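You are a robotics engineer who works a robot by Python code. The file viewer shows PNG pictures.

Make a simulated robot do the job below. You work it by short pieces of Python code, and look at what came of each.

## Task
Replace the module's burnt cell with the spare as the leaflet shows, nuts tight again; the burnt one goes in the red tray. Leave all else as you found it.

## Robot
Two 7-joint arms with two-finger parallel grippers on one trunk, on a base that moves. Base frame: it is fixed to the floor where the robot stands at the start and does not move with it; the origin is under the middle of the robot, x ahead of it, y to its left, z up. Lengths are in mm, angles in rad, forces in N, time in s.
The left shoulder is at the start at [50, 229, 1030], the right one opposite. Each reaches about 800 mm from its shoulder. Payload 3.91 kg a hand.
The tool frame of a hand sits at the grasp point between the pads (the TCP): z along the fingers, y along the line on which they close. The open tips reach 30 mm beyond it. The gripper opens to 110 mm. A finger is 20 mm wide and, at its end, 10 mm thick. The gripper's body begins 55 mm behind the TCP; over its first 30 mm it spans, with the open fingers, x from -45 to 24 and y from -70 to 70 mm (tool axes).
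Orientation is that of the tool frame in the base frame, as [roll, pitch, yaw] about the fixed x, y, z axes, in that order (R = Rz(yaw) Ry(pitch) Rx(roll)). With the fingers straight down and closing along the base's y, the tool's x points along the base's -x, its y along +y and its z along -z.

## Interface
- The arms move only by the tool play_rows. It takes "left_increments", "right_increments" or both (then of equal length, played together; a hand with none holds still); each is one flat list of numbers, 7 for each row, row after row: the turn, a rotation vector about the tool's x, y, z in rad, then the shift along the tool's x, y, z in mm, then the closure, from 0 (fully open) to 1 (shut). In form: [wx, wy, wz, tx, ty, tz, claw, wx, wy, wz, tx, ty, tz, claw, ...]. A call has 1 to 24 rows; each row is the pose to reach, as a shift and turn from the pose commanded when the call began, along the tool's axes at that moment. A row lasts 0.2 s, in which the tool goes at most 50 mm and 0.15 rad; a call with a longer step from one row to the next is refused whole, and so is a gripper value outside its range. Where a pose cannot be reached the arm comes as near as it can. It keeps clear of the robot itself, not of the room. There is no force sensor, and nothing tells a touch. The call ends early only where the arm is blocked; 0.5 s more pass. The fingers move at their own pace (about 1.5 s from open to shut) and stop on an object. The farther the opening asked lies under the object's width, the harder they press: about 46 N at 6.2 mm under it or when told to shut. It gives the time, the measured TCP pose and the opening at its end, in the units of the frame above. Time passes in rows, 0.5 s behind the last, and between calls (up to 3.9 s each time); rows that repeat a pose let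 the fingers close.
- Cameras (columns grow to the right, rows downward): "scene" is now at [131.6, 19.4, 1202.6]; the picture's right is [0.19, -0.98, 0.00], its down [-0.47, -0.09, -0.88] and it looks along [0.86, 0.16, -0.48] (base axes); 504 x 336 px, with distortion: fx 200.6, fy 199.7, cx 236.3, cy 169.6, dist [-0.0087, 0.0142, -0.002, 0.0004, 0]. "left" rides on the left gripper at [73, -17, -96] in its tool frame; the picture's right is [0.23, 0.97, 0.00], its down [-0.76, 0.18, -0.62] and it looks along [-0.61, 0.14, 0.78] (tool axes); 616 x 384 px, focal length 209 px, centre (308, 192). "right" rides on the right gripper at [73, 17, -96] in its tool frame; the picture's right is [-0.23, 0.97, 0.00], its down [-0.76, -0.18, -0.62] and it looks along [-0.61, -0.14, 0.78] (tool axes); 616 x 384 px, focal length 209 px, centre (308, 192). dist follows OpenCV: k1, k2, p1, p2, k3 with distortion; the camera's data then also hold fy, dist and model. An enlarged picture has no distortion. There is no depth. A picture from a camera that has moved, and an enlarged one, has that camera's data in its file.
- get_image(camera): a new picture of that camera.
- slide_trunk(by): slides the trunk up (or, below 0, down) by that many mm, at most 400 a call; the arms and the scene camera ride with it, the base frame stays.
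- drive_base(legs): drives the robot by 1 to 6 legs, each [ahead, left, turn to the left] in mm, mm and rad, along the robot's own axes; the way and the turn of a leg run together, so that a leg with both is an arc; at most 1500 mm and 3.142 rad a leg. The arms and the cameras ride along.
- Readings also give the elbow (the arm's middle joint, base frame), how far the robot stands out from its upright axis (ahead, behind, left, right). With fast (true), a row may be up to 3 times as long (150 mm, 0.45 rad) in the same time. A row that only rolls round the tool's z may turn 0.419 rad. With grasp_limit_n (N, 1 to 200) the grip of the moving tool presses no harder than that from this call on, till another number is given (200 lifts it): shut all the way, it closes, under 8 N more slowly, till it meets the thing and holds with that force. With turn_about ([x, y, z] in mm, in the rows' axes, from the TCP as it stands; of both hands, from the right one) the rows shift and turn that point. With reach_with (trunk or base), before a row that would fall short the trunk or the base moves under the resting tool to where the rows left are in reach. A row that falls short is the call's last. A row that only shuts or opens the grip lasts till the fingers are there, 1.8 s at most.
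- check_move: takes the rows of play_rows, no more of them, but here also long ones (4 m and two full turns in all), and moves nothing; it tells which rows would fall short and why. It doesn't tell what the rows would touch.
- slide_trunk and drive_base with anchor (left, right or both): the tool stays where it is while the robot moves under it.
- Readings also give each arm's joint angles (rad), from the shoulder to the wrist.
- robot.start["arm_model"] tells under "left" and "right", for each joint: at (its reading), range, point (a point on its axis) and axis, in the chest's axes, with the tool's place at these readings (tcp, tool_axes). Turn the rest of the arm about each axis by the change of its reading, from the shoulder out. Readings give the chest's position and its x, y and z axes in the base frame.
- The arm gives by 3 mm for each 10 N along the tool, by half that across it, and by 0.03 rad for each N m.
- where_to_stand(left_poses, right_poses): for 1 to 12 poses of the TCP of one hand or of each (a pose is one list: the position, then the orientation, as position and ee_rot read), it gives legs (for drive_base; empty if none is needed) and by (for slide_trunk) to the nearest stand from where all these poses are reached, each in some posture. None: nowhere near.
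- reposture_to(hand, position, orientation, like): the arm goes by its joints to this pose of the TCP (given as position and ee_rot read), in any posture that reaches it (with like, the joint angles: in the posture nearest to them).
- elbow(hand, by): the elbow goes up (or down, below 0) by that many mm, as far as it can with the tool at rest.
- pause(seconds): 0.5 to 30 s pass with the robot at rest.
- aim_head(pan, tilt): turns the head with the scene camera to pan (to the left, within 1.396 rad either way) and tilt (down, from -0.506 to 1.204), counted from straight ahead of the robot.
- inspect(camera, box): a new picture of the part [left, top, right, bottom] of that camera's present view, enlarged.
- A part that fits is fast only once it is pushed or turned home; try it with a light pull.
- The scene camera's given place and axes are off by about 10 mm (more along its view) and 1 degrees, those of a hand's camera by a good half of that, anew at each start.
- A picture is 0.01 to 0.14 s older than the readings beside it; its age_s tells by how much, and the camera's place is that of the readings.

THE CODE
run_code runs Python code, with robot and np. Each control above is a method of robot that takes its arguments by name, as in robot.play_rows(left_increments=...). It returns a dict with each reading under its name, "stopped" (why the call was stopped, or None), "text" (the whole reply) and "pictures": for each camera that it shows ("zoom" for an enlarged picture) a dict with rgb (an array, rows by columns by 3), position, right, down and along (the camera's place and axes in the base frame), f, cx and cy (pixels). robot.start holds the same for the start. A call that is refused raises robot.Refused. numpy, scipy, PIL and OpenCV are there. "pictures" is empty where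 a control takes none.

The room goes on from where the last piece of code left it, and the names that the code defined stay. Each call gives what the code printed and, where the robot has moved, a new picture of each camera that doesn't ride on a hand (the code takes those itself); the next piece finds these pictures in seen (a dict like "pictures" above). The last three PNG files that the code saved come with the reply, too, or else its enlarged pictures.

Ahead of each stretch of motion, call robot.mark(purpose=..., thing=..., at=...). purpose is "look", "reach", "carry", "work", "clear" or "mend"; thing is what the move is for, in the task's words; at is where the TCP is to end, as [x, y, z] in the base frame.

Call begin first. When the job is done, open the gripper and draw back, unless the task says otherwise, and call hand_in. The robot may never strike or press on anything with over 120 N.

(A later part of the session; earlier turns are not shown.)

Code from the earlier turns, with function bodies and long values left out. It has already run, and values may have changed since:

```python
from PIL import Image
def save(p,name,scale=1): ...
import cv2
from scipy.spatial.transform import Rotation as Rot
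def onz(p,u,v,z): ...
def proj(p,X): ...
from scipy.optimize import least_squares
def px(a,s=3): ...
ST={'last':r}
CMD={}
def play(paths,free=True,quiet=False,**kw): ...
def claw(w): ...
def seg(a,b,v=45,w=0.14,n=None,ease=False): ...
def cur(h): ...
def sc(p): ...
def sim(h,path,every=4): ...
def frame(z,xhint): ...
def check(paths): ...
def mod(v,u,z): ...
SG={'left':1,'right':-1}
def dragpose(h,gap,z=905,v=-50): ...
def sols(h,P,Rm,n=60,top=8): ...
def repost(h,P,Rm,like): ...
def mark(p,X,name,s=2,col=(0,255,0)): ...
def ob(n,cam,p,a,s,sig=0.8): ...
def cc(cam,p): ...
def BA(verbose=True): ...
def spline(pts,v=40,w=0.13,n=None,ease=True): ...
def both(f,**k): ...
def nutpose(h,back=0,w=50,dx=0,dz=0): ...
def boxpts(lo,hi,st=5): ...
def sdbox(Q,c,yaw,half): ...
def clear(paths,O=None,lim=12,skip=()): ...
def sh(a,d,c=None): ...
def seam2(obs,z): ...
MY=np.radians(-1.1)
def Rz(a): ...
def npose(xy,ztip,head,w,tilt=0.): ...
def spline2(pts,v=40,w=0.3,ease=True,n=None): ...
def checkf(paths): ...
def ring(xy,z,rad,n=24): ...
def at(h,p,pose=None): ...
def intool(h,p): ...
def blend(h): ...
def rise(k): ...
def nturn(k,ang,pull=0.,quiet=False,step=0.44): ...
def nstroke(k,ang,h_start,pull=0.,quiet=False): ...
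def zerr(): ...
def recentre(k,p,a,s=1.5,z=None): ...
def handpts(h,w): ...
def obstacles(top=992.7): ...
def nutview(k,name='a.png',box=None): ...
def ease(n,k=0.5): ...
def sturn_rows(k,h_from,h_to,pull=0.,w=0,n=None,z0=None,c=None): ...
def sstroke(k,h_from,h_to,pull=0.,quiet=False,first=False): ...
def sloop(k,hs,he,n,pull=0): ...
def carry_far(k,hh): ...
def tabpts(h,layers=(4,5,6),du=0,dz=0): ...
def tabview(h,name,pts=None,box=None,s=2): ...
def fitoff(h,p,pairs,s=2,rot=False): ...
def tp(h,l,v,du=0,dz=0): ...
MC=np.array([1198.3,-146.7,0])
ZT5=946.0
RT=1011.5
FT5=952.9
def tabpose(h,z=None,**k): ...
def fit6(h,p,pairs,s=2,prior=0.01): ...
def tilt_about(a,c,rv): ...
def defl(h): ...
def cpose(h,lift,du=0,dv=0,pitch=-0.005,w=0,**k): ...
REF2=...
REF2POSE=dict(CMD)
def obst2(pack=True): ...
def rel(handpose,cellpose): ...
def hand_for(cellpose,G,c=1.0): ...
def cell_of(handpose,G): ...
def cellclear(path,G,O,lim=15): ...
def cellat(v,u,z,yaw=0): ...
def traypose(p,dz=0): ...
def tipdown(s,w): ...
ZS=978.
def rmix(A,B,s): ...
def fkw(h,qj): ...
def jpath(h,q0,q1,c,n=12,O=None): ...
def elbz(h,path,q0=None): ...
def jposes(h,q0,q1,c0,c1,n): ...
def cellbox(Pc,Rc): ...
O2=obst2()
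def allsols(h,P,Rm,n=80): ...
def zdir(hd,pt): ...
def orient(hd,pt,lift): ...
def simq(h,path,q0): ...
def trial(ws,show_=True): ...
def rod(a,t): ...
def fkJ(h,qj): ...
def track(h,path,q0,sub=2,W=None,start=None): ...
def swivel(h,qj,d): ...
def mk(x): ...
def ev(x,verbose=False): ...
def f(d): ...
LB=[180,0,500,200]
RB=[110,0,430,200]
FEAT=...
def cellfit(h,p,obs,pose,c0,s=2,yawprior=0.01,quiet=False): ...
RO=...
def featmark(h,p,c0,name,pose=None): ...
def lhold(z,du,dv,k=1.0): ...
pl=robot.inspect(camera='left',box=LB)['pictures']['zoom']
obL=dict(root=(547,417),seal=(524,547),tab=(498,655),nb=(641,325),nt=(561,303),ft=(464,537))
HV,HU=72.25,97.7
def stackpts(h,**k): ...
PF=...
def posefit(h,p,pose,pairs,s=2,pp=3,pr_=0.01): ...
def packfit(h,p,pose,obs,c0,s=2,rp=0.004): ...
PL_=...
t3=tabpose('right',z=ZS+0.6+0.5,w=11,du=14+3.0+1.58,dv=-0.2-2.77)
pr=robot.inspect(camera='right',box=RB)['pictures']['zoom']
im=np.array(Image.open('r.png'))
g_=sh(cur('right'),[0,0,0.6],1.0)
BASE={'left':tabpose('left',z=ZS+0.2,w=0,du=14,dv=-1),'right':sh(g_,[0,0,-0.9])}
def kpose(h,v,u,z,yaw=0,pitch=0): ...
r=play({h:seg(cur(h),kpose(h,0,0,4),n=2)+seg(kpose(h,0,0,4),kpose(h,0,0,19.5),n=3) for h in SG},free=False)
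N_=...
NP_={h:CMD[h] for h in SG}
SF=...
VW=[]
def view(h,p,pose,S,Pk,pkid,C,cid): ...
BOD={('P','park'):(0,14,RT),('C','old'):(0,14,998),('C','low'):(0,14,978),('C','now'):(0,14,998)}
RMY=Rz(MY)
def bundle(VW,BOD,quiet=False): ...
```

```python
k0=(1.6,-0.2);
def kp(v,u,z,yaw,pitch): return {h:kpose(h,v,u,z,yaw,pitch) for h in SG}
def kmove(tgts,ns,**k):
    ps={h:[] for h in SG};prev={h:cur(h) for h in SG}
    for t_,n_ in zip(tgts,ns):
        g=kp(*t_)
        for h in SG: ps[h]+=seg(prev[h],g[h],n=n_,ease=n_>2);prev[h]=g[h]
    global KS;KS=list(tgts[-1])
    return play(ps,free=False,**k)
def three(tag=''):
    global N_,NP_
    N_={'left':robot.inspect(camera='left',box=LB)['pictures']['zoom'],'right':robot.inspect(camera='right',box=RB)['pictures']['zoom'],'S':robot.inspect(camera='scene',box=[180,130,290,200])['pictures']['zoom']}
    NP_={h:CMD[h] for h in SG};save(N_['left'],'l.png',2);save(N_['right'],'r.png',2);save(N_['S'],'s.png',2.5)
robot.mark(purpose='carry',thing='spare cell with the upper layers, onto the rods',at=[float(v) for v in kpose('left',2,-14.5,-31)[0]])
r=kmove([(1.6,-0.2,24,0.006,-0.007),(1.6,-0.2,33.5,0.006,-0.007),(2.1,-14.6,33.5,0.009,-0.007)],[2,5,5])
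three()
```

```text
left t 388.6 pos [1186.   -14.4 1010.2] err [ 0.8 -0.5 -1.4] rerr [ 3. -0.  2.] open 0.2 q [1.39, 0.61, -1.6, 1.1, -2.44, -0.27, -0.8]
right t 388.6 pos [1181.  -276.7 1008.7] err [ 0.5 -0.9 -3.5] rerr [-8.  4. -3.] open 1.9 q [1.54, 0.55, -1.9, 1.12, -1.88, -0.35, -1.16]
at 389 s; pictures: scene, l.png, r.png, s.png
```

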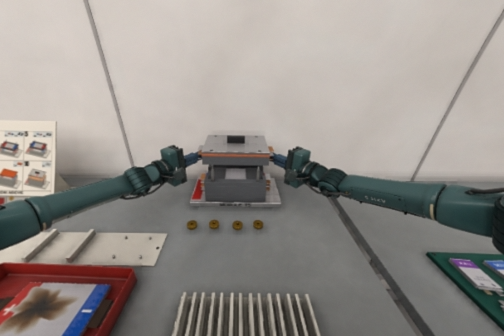

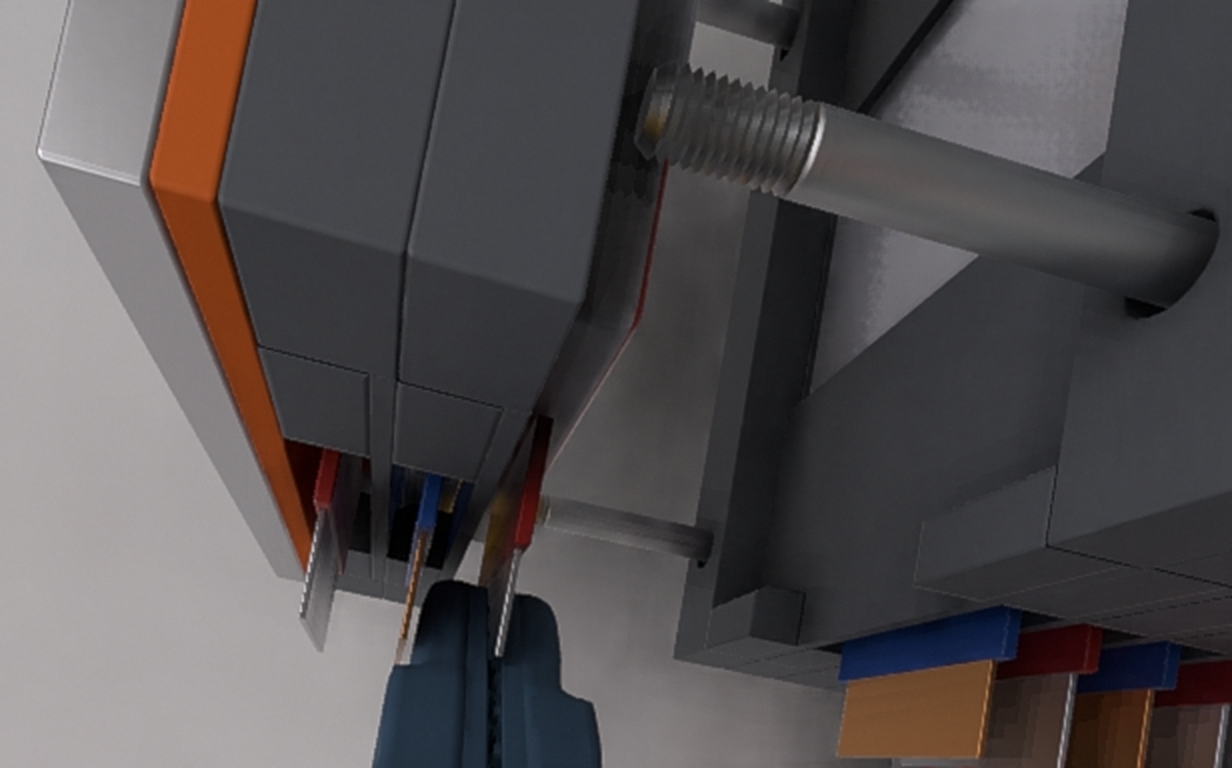

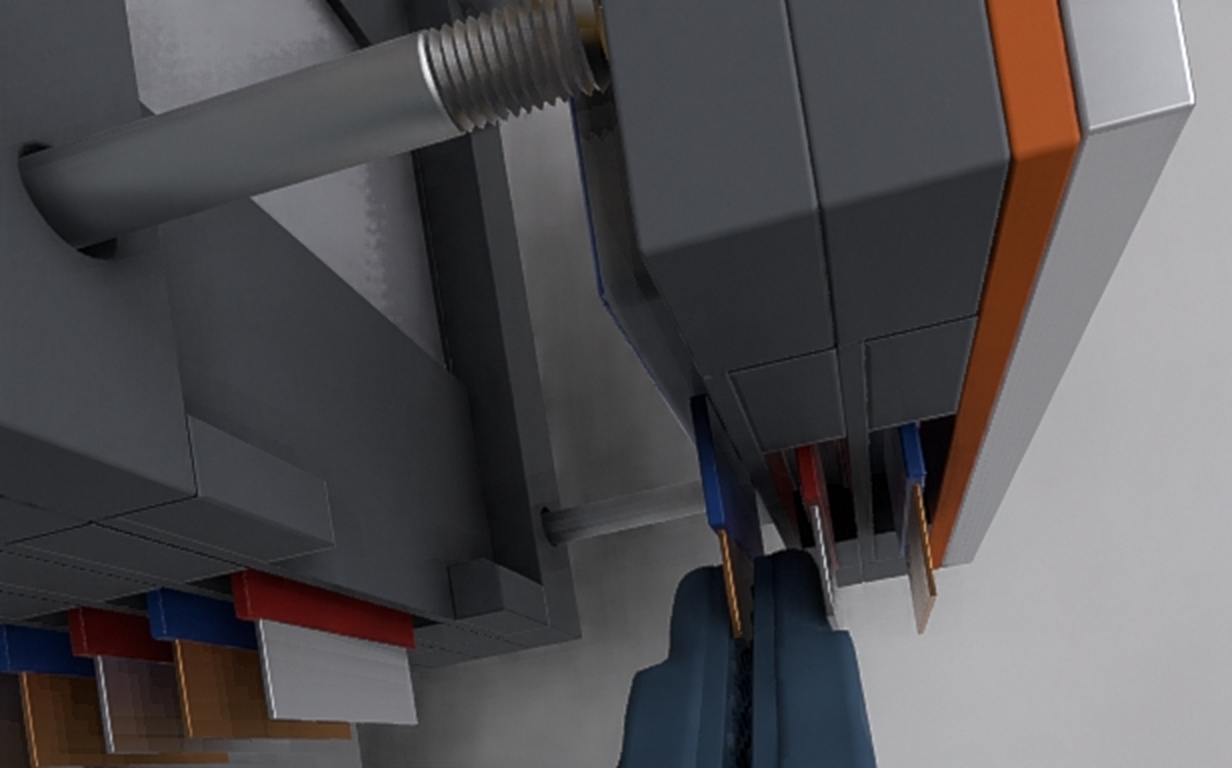

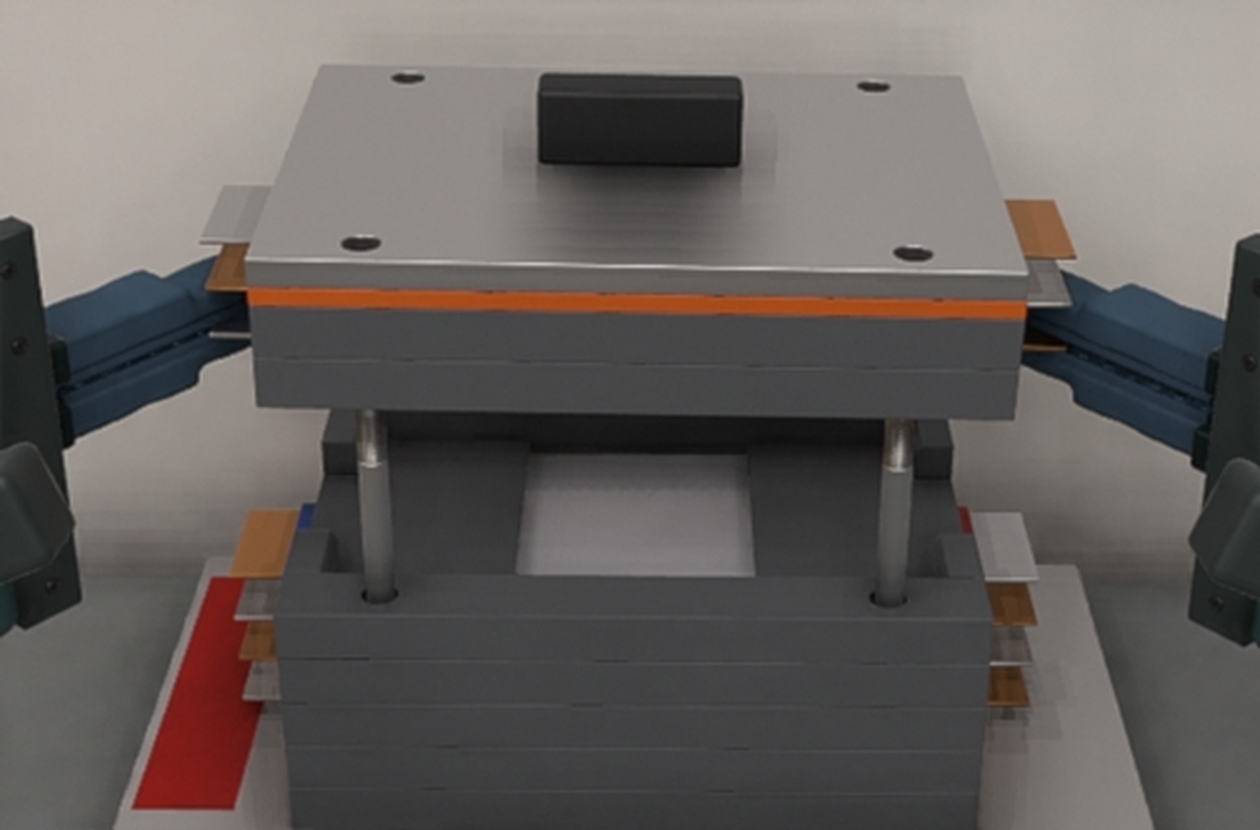

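```python
view('left',N_['left'],NP_['left'],dict(f5far=(675,658),holeF=(1171,264),holeB=(705,545),holeBo=(788,28),t4n=(981,757),t4f=(837,755)),dict(b=(583,302),m=(408,252),t=(219,203),t7n=(303,615),t7f=(322,651)),'over',dict(root=(544,417),seal=(522,548),tab=(498,654),nb=(637,321)),'over')
view('right',N_['right'],NP_['right'],dict(f5far=(581,637),holeF=(68,201),holeB=(548,527),t4n=(272,718),t4f=(416,723),t3n=(187,736),t3f=(350,738),t2n=(111,751),t2f=(228,760),t1n=(34,766)),dict(b=(644,255),m=(820,207),t=(1008,159),t7n=(933,595),t7f=(921,633)),'over',dict(root=(698,396),seal=(718,528),tab=(738,636),nb=(602,295)),'over')
BOD[('P','over')]=(0,0,1016);BOD[('C','over')]=(0,0,1010)
B=bundle(VW,BOD)
# scene check: front edges
cs=cc('scene',N_['S'])
for nm,a_,z_ in [('f5L',(276,616),FT5),('f5R',(991,621),FT5),('holeFL',(379,596),FT5),('holeFR',(888,599),FT5),('pbL',(256,406),1017.5),('pbR',(1014,419),1015.5),('phFL',(361,243),1058.9),('phFR',(913,254),1057.2),('phBL',(408,77),1058.9),('phBR',(873,86),1057.2)]:
    print(nm,((onz(cs,*px(a_,2.5),z_)-MC)@RMY).round(2).tolist())
```

```text
('P', 'park') [-0.62, 14.34, 1012.65] rot [-1.1, 0.4, -5.7] sd [0.1, 0.1, 0.1, 1.0, 1.3, 0.9]
('C', 'old') [-0.98, 13.05, 1001.78] rot [-1.1, 9.7, 1.3] sd [0.2, 0.2, 0.2, 1.1, 3.0, 2.0]
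('C', 'low') [-2.59, 14.02, 979.91] rot [-5.1, 2.1, -5.4] sd [0.2, 0.1, 0.1, 1.0, 2.3, 1.6]
('C', 'now') [-2.38, 14.04, 998.88] rot [-2.8, 8.3, -10.1] sd [0.2, 0.2, 0.1, 1.1, 2.5, 1.8]
('P', 'over') [-0.58, -1.54, 1017.36] rot [4.0, -18.7, -0.4] sd [0.2, 0.3, 0.2, 1.8, 2.5, 1.7]
('C', 'over') [-0.15, -1.62, 1011.06] rot [4.5, -0.9, 1.2] sd [0.3, 0.3, 0.2, 1.7, 4.9, 3.0]
cams [[-1.6, -1.1, 3.8, -3.5, 1.9, -8.6], [-2.8, 0.7, 4.4, 1.8, -2.6, -1.3], [-0.7, 0.4, 0.6, -7.1, -7.8, -3.5], [-2.1, -2.0, 0.6, 4.5, -4.3, -2.2], [1.3, -0.9, 0.7, -9.0, 3.2, -12.7], [-1.6, -1.8, 1.1, -0.5, 4.2, -3.1], [0.8, -1.9, 0.1, 6.5, 3.3, 0.0], [-2.3, -3.1, -1.0, -9.1, 1.7, 2.2]]
tabs [[1.3, -0.7, -0.5], [-0.4, -0.9, 1.4], [1.8, -0.7, -0.6], [2.6, -0.0, -1.2], [-0.8, -0.3, 0.6], [-0.9, 0.1, 0.3]] dims [0.02, -0.23, -0.05, -0.51]
rms [np.float64(0.75), np.float64(1.31), np.float64(0.94), np.float64(1.16), np.float64(0.76), np.float64(1.07), np.float64(0.96), np.float64(4.17)]
f5L [-73.56, 96.84, 952.9]
f5R [-72.46, -96.55, 952.9]
holeFL [-62.79, 70.16, 952.9]
holeFR [-61.72, -69.6, 952.9]
pbL [-75.13, 97.01, 1017.5]
pbR [-74.61, -97.43, 1015.5]
phFL [-65.52, 68.9, 1058.9]
phFR [-65.54, -69.89, 1057.2]
phBL [61.32, 70.19, 1058.9]
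phBR [61.42, -69.3, 1057.2]
at 389 s; pictures: none, as the robot has not moved
```

```python
VW[-1]['S'].pop('t2f');VW[-1]['S']['t1f']=(228,760)
B=bundle(VW,BOD)
```

```text
('P', 'park') [-0.57, 14.41, 1012.61] rot [-0.6, 2.4, -4.8] sd [0.1, 0.1, 0.1, 1.0, 1.3, 0.9]
('C', 'old') [-0.43, 13.08, 1001.73] rot [-0.6, 11.3, 1.5] sd [0.2, 0.2, 0.2, 1.1, 3.0, 2.0]
('C', 'low') [-2.06, 14.1, 979.88] rot [-4.5, 3.3, -4.7] sd [0.2, 0.1, 0.1, 1.0, 2.3, 1.6]
('C', 'now') [-1.84, 14.1, 998.84] rot [-2.3, 10.0, -9.4] sd [0.2, 0.2, 0.1, 1.1, 2.5, 1.8]
('P', 'over') [0.24, -1.15, 1016.8] rot [8.4, -7.3, 3.2] sd [0.2, 0.3, 0.2, 1.8, 2.5, 1.7]
('C', 'over') [1.03, -1.38, 1010.56] rot [9.7, 7.9, 4.9] sd [0.3, 0.3, 0.2, 1.7, 4.9, 3.0]
cams [[-1.1, -1.1, 3.9, -1.8, 3.9, -9.1], [-2.2, 0.7, 4.3, 2.4, -0.5, 1.3], [-0.3, 0.5, 0.7, -5.2, -6.0, -3.9], [-1.6, -2.0, 0.6, 5.1, -2.8, -0.2], [1.7, -0.9, 0.8, -7.2, 5.2, -13.1], [-1.0, -1.8, 1.0, 0.0, 6.1, -0.6], [1.4, -1.7, 0.3, 6.2, 10.1, -3.0], [-0.5, -3.0, -2.0, -8.2, 17.6, 2.7]]
tabs [[1.0, -0.5, 0.1], [1.3, -0.6, -0.1], [1.5, -0.5, 0.0], [2.3, 0.1, -0.5], [-0.5, -0.3, 0.5], [-0.5, 0.0, 0.2]] dims [-0.44, -0.16, -0.52, -0.51]
rms [np.float64(0.76), np.float64(1.28), np.float64(0.94), np.float64(1.16), np.float64(0.76), np.float64(1.07), np.float64(0.85), np.float64(0.72)]
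at 389 s; pictures: none, as the robot has not moved
```

```python
BASE['right']=sh(BASE['right'],[0,0,1.6])
r=kmove([(2.0,-13.8,32.5,0.007,-0.003),(2.0,-13.8,22.5,0.007,-0.003)],[2,5])
three()
```

```text
left t 390.3 pos [1185.4  -13.  1000.4] err [ 0.   0.1 -0.2] rerr [ 1. -3.  4.] open 0.2 q [1.37, 0.6, -1.59, 1.09, -2.44, -0.28, -0.82]
right t 390.3 pos [1181.5 -276.   999. ] err [ 1.3 -1.  -3.8] rerr [-6.  3. -2.] open 1.9 q [1.52, 0.54, -1.9, 1.1, -1.88, -0.36, -1.17]
at 390 s; pictures: scene, l.png, r.png, s.png
```

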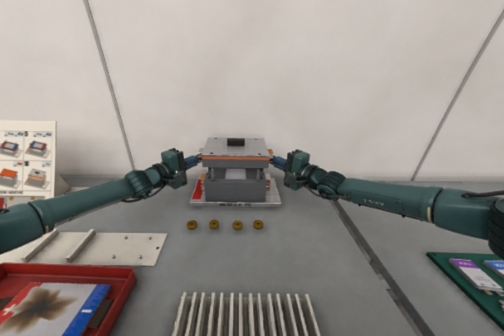

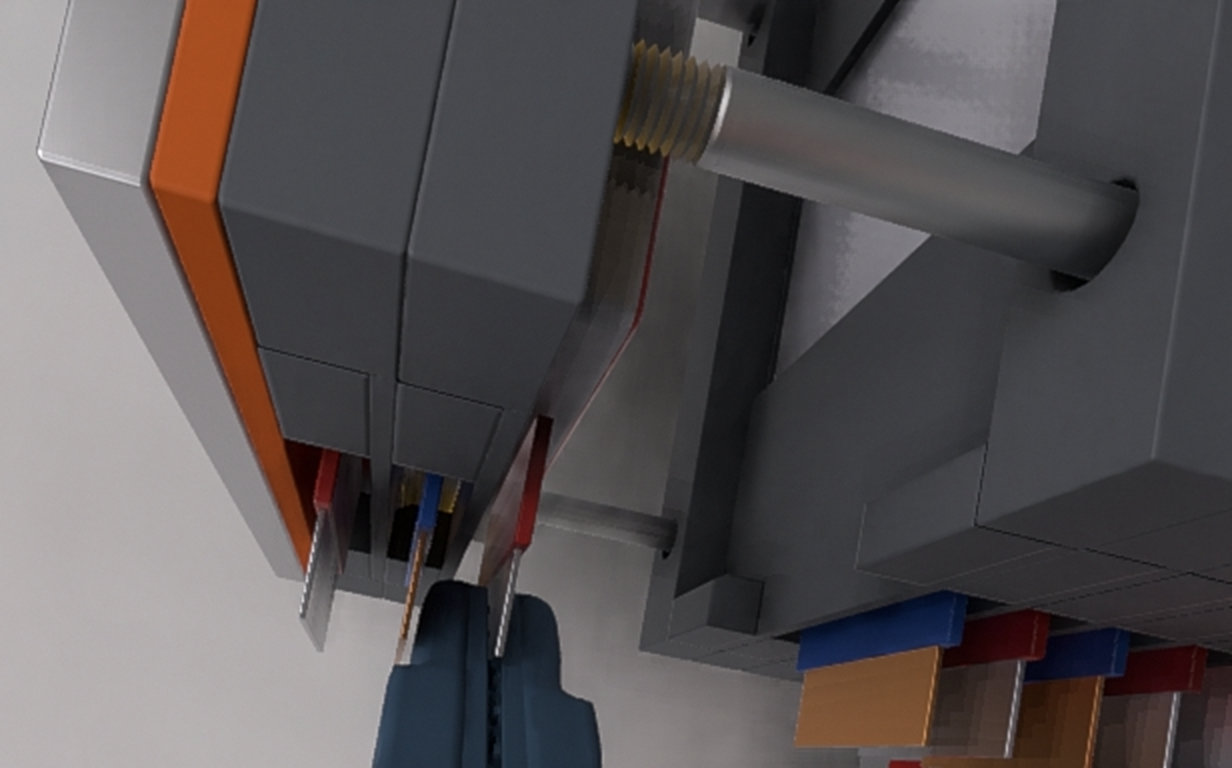

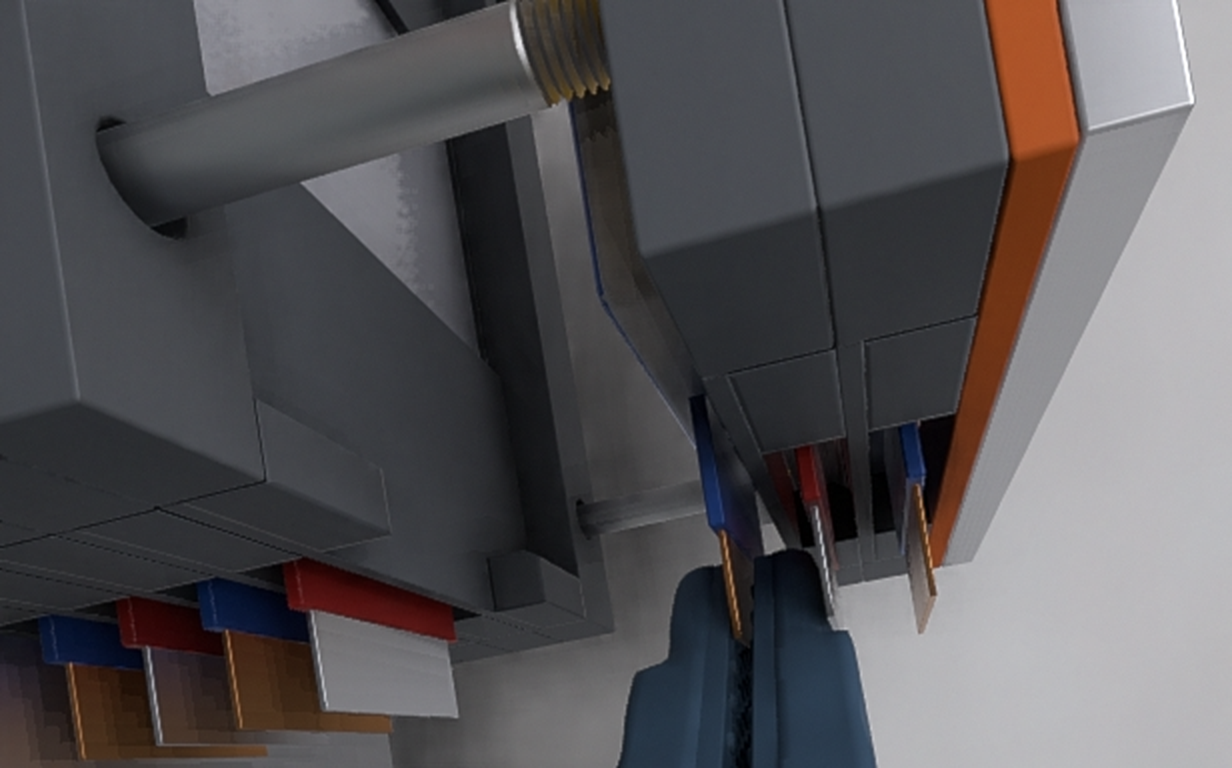

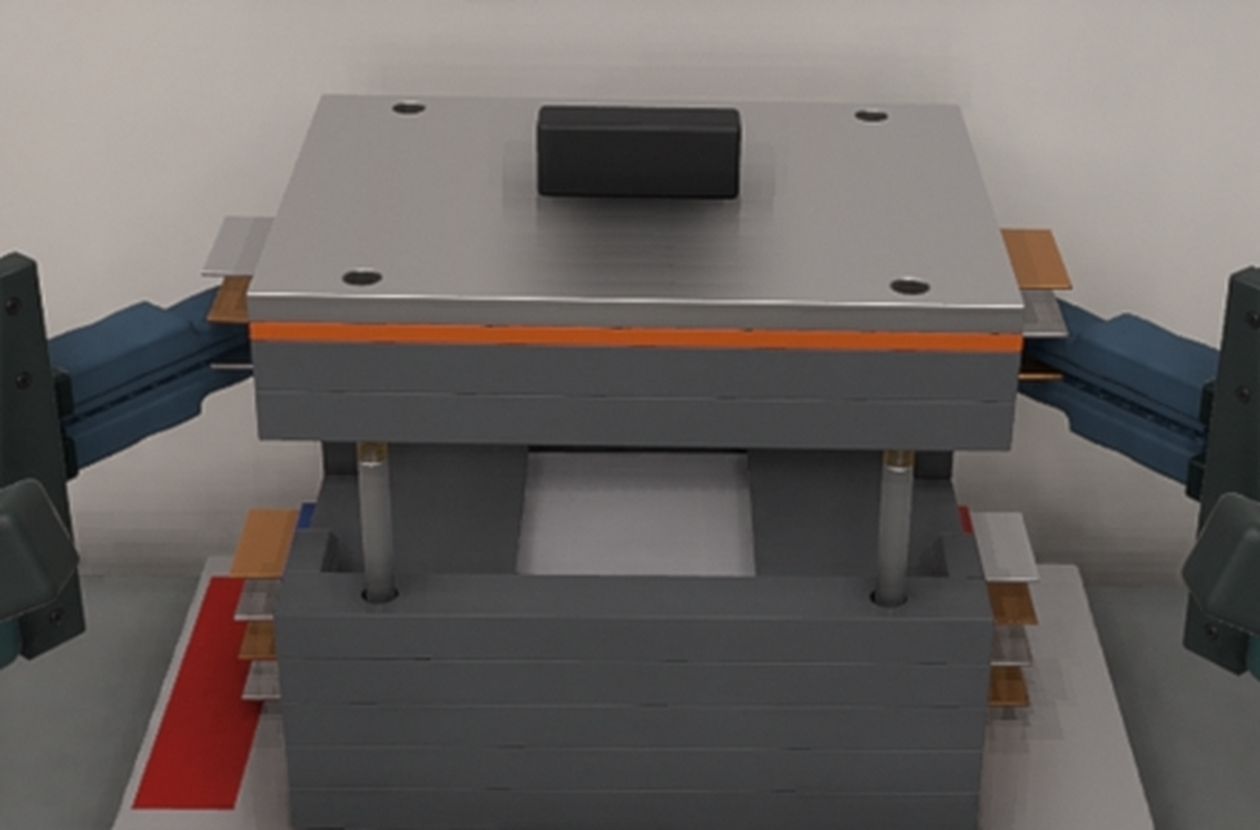

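```python
BASE['right']=sh(BASE['right'],[0,0,0.8])
r=kmove([(1.6,-13.7,0,0.006,-0.002)],[6])
pa_=robot.inspect(camera='left',box=LB)['pictures']['zoom'];pb_=robot.inspect(camera='right',box=RB)['pictures']['zoom']
three()
```

```text
left t 392.0 pos [1183.4  -13.3  979.9] err [-1.7 -0.3  1.7] rerr [-1. -7.  0.] open 0.4 q [1.32, 0.58, -1.57, 1.04, -2.44, -0.32, -0.85]
right t 392.0 pos [1180.3 -275.6  978.8] err [ 0.6 -0.8 -2.4] rerr [-5. -0. -3.] open 1.9 q [1.48, 0.53, -1.89, 1.08, -1.88, -0.39, -1.19]
at 392 s; pictures: scene, l.png, r.png, s.png
```

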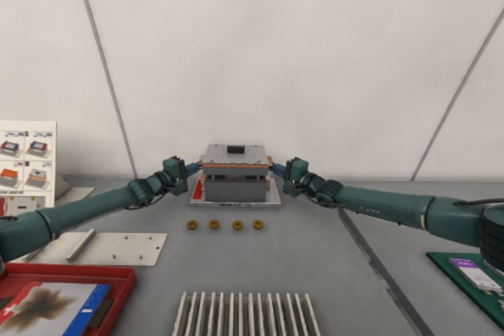

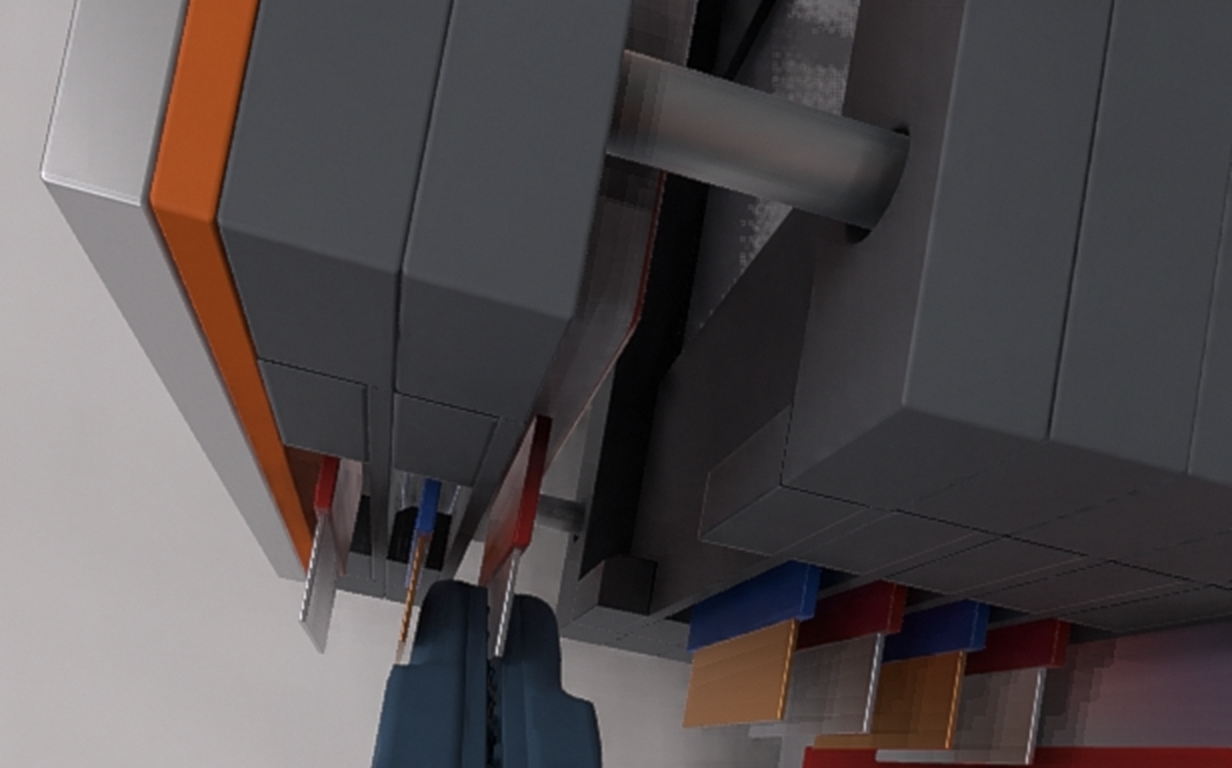

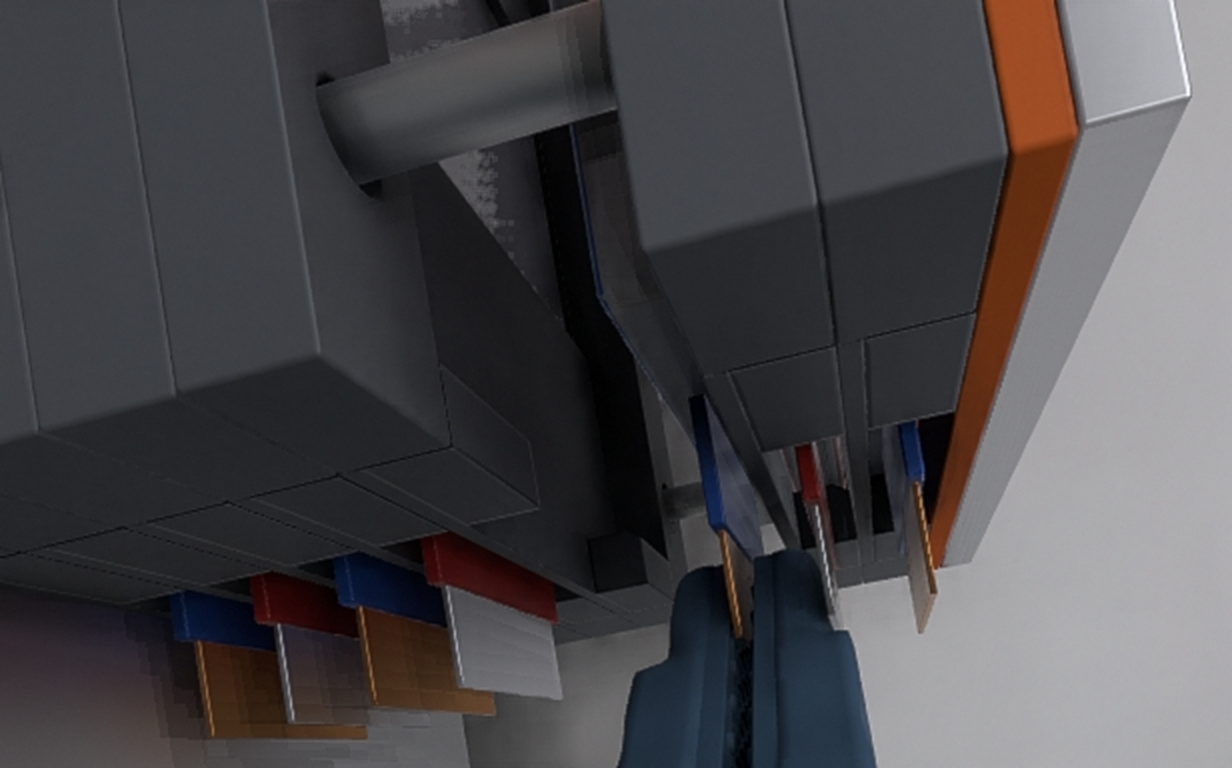

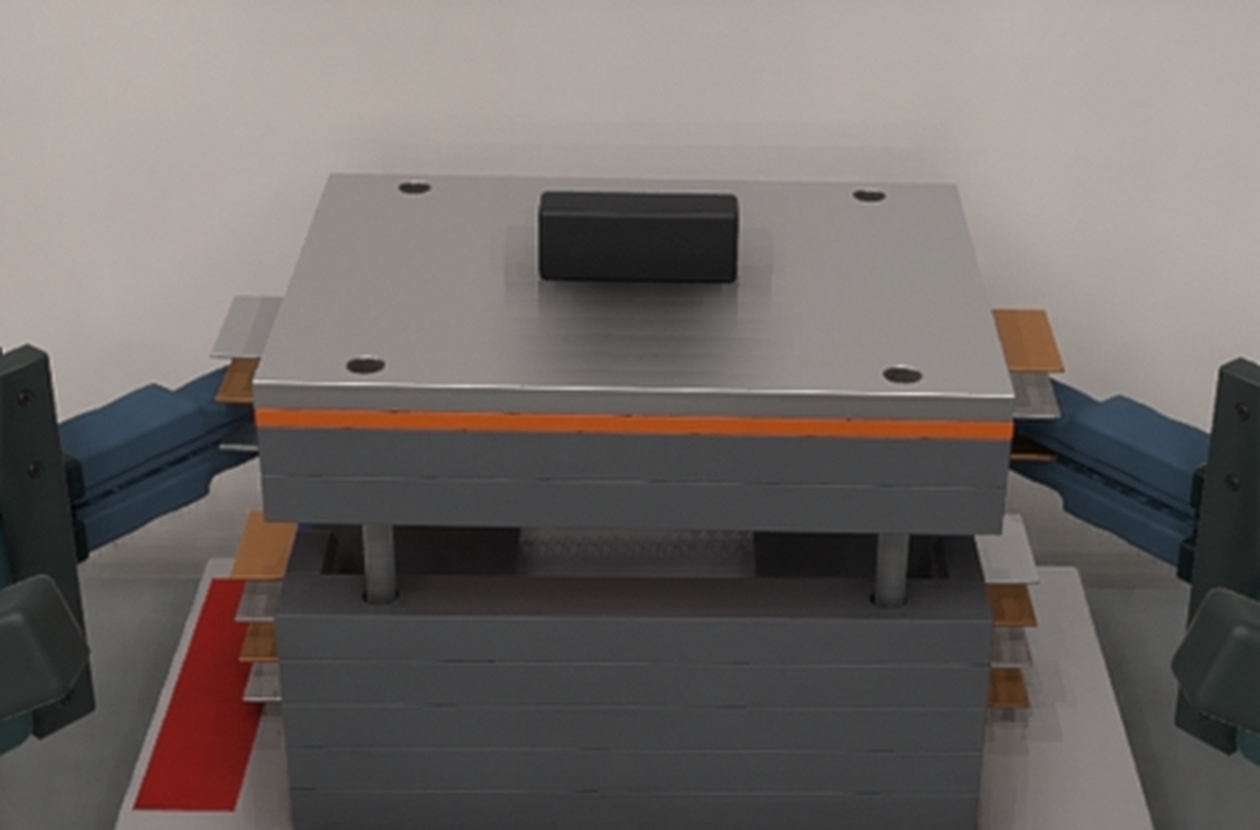

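```python
view('left',N_['left'],NP_['left'],dict(f5=(905,406),f4=(1050,438),f3=(1187,471),f5far=(561,638),t4n=(782,718),t4f=(684,727),t3n=(866,731),t3f=(748,737),t2n=(948,747),t2f=(814,747),t1n=(1030,763),t1f=(877,757),holeF=(878,184)),dict(b=(573,319),m=(401,271),t=(218,223),t7n=(302,619),t7f=(323,653)),'mid',dict(root=(543,417),seal=(522,548),tab=(498,654),nb=(637,322)),'mid')
view('right',N_['right'],NP_['right'],dict(f5=(320,356),f4=(175,393),f3=(39,431),holeF=(349,135),holeB=(668,500),t4n=(461,686),t4f=(562,699),t3n=(375,707),t3f=(495,715),t2n=(290,722),t1n=(211,737),t1f=(366,738)),dict(b=(644,251),m=(820,204),t=(1007,155),t7n=(933,594),t7f=(921,632)),'mid',dict(root=(698,396),seal=(718,528),tab=(738,636),nb=(602,295)),'mid')
BOD[('P','mid')]=(0,0,986);BOD[('C','mid')]=(0,0,980)
B=bundle(VW,BOD)
print(ST['last']['left_elbow'],ST['last']['right_elbow'],ST['last']['chest position'])
```

```text
('P', 'park') [-0.7, 14.42, 1012.72] rot [0.0, 1.2, -4.2] sd [0.1, 0.1, 0.1, 1.0, 1.3, 0.9]
('C', 'old') [-0.45, 13.07, 1001.83] rot [0.2, 10.0, 1.7] sd [0.2, 0.2, 0.2, 1.1, 3.0, 2.0]
('C', 'low') [-2.04, 14.11, 979.96] rot [-3.8, 2.3, -4.4] sd [0.2, 0.1, 0.1, 1.0, 2.3, 1.6]
('C', 'now') [-1.85, 14.09, 998.93] rot [-1.5, 8.9, -9.3] sd [0.2, 0.2, 0.1, 1.1, 2.5, 1.8]
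('P', 'over') [0.17, -1.01, 1016.91] rot [9.0, -8.1, 4.2] sd [0.2, 0.3, 0.2, 1.7, 2.4, 1.6]
('C', 'over') [1.03, -1.3, 1010.68] rot [10.2, 6.9, 5.6] sd [0.3, 0.3, 0.2, 1.7, 4.9, 3.0]
('P', 'mid') [-0.62, -0.08, 983.95] rot [3.8, -6.0, -6.7] sd [0.1, 0.2, 0.2, 1.2, 2.0, 1.5]
('C', 'mid') [-0.76, -0.6, 977.74] rot [2.5, 7.8, 1.9] sd [0.3, 0.2, 0.2, 1.3, 4.8, 2.9]
cams [[-1.2, -1.1, 4.1, -0.0, 2.7, -9.1], [-2.3, 0.6, 4.3, 2.4, -1.2, 1.5], [-0.5, 0.5, 0.9, -3.4, -7.1, -3.9], [-1.6, -2.1, 0.6, 5.2, -3.4, 0.2], [1.6, -0.9, 1.1, -5.4, 4.0, -13.1], [-1.1, -1.9, 1.0, 0.1, 5.5, -0.4], [1.3, -1.6, 0.5, 7.1, 9.6, -3.4], [-0.4, -2.9, -2.0, -8.2, 16.6, 3.4], [-0.0, -1.8, 0.0, -0.4, 3.8, -10.2], [-1.5, -2.9, -3.2, -9.7, 11.0, -7.8]]
tabs [[1.2, -0.4, 0.1], [1.5, -0.5, 0.0], [1.9, -0.4, 0.0], [2.6, 0.2, -0.5], [-0.5, -0.3, 0.5], [-0.6, -0.0, 0.1]] dims [-0.4, -0.08, -0.51, -0.47]
rms [np.float64(0.78), np.float64(1.29), np.float64(0.93), np.float64(1.16), np.float64(0.8), np.float64(1.07), np.float64(0.85), np.float64(0.69), np.float64(1.18), np.float64(0.77)]
[773.8, 228.9, 1046.7] [775.4, -519.9, 1081.5] [457.9, -147.3, 1116.5]
at 392 s; pictures: none, as the robot has not moved
```

```python
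r=kmove([(2.4,-13.2,-10,0.005,-0.003),(2.4,-13.2,-24,0.005,-0.003)],[2,5])
three()
```

```text
left t 394.2 pos [1185.9  -13.3  956.5] err [-0.2 -0.8  2.4] rerr [-2. -1.  3.] open 0.2 q [1.28, 0.55, -1.57, 0.99, -2.44, -0.36, -0.86]
right t 394.2 pos [1180.6 -274.7  956.6] err [ 0.2 -0.4 -0.5] rerr [-4. -3.  2.] open 1.9 q [1.44, 0.5, -1.9, 1.02, -1.9, -0.44, -1.18]
at 394 s; pictures: scene, l.png, r.png, s.png
```

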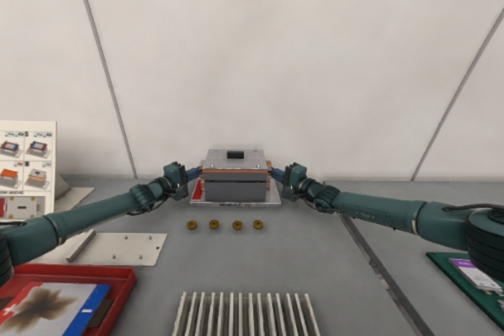

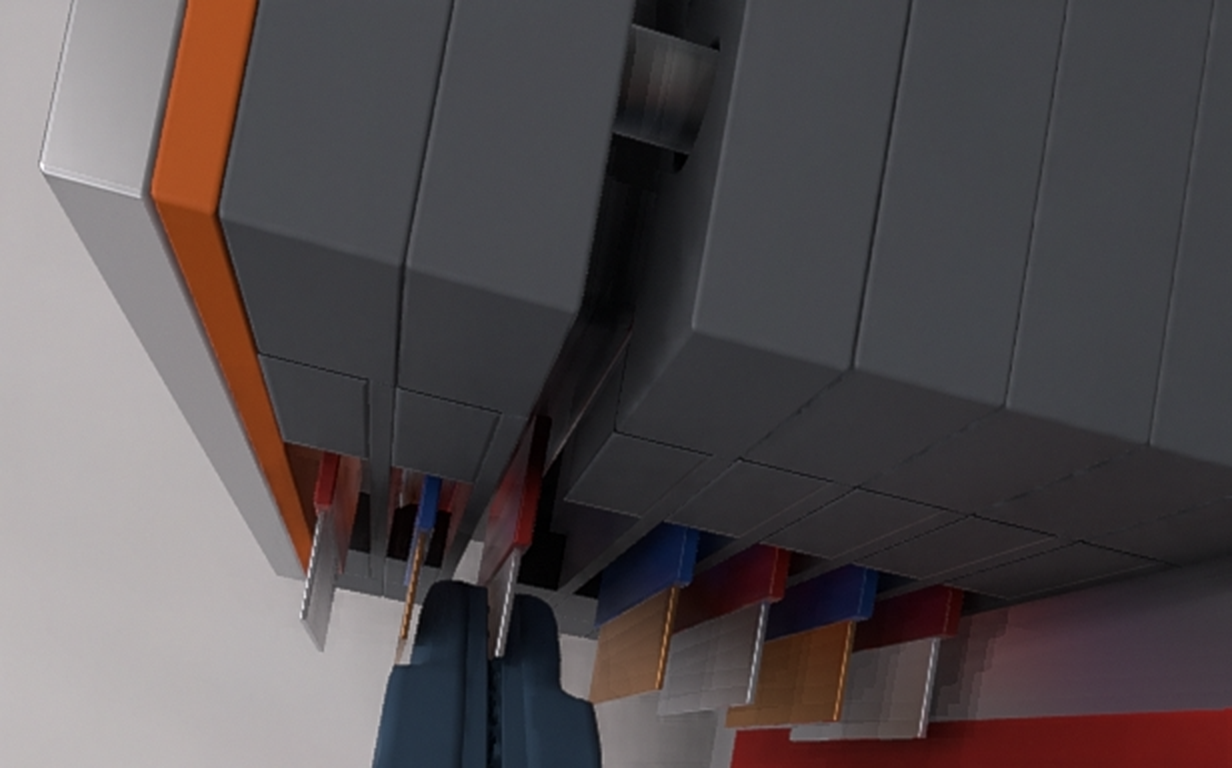

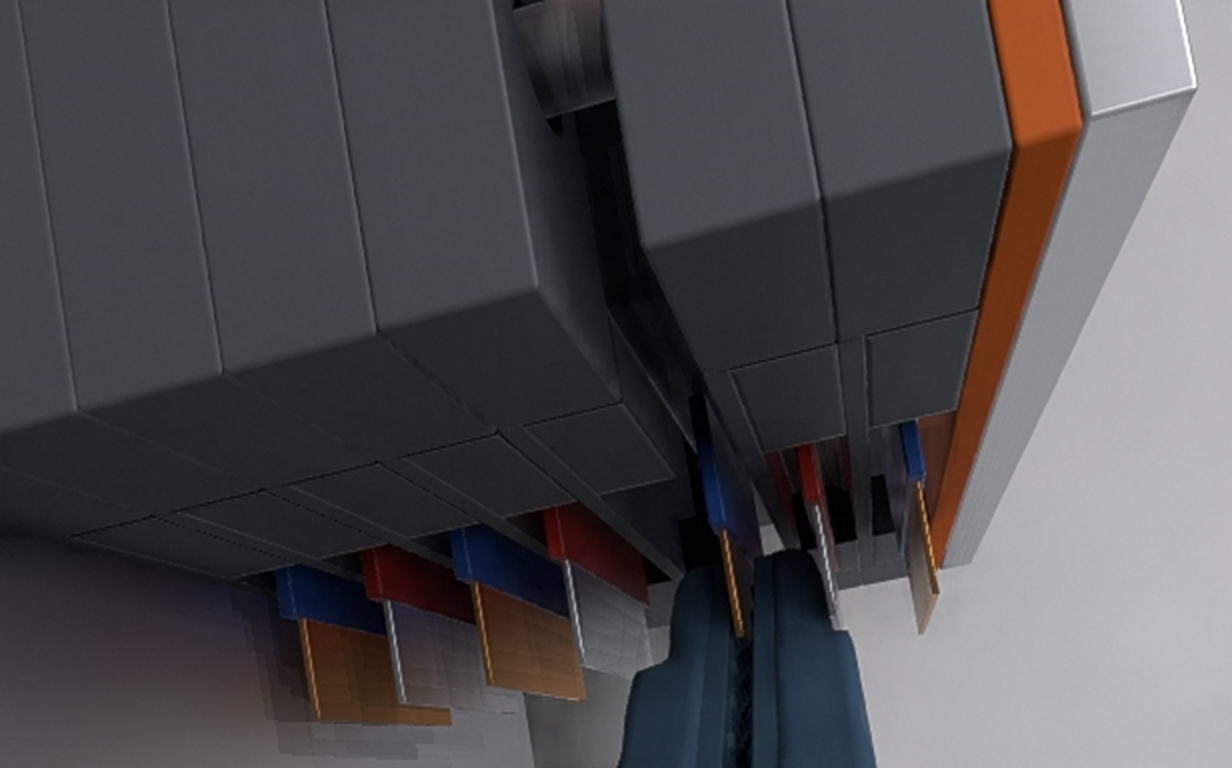

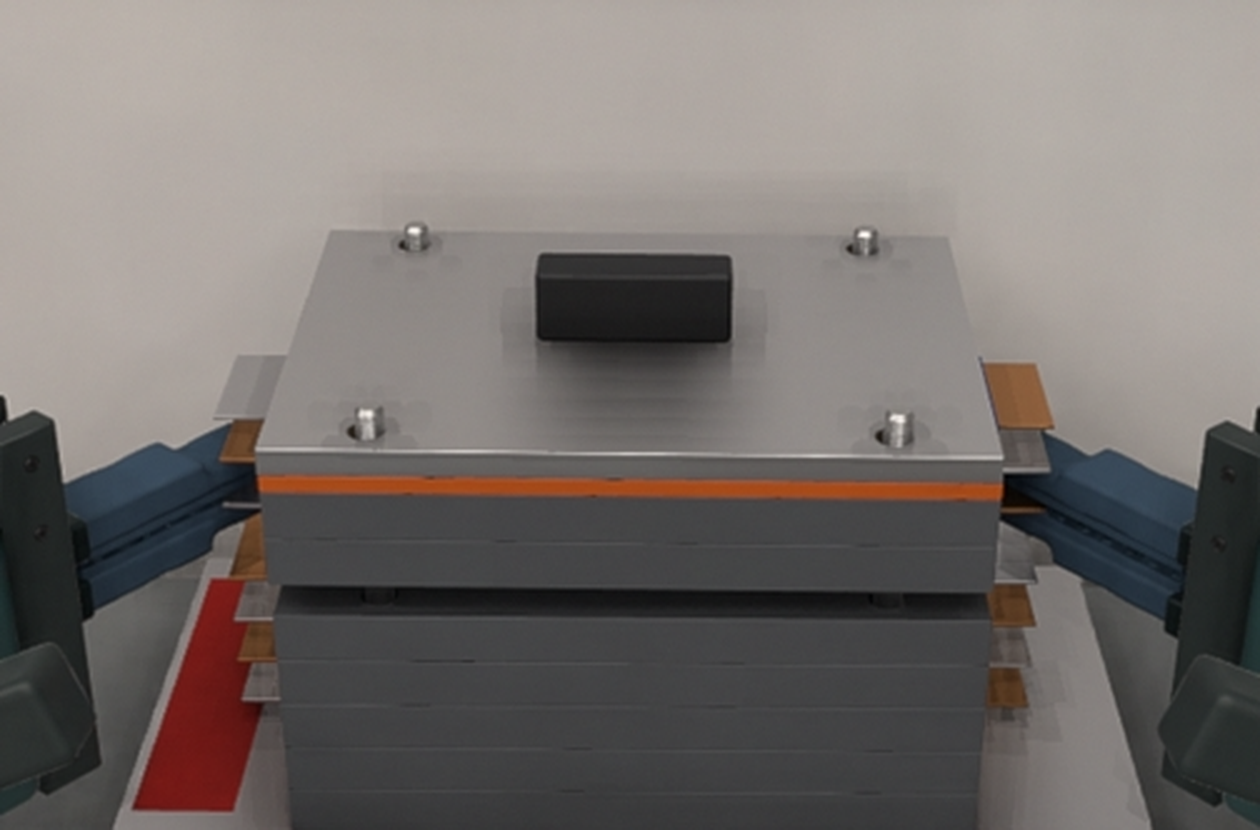

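```python
def bright(p,name,s=2,g=0.5,k=1.6):
    im=(np.clip((p['rgb']/255.)**g*k-0.25,0,1)*255).astype(np.uint8);Image.fromarray(im).resize((int(im.shape[1]*s),int(im.shape[0]*s)),Image.LANCZOS).save(name)
zl=robot.inspect(camera='left',box=[280,50,400,170])['pictures']['zoom'];zr=robot.inspect(camera='right',box=[220,40,340,160])['pictures']['zoom']
bright(zl,'l.png',2.4);bright(zr,'r.png',2.4);print(zl['rgb'].shape)
```

```text
(384, 616, 3)
at 394 s; pictures: l.png, r.png
```

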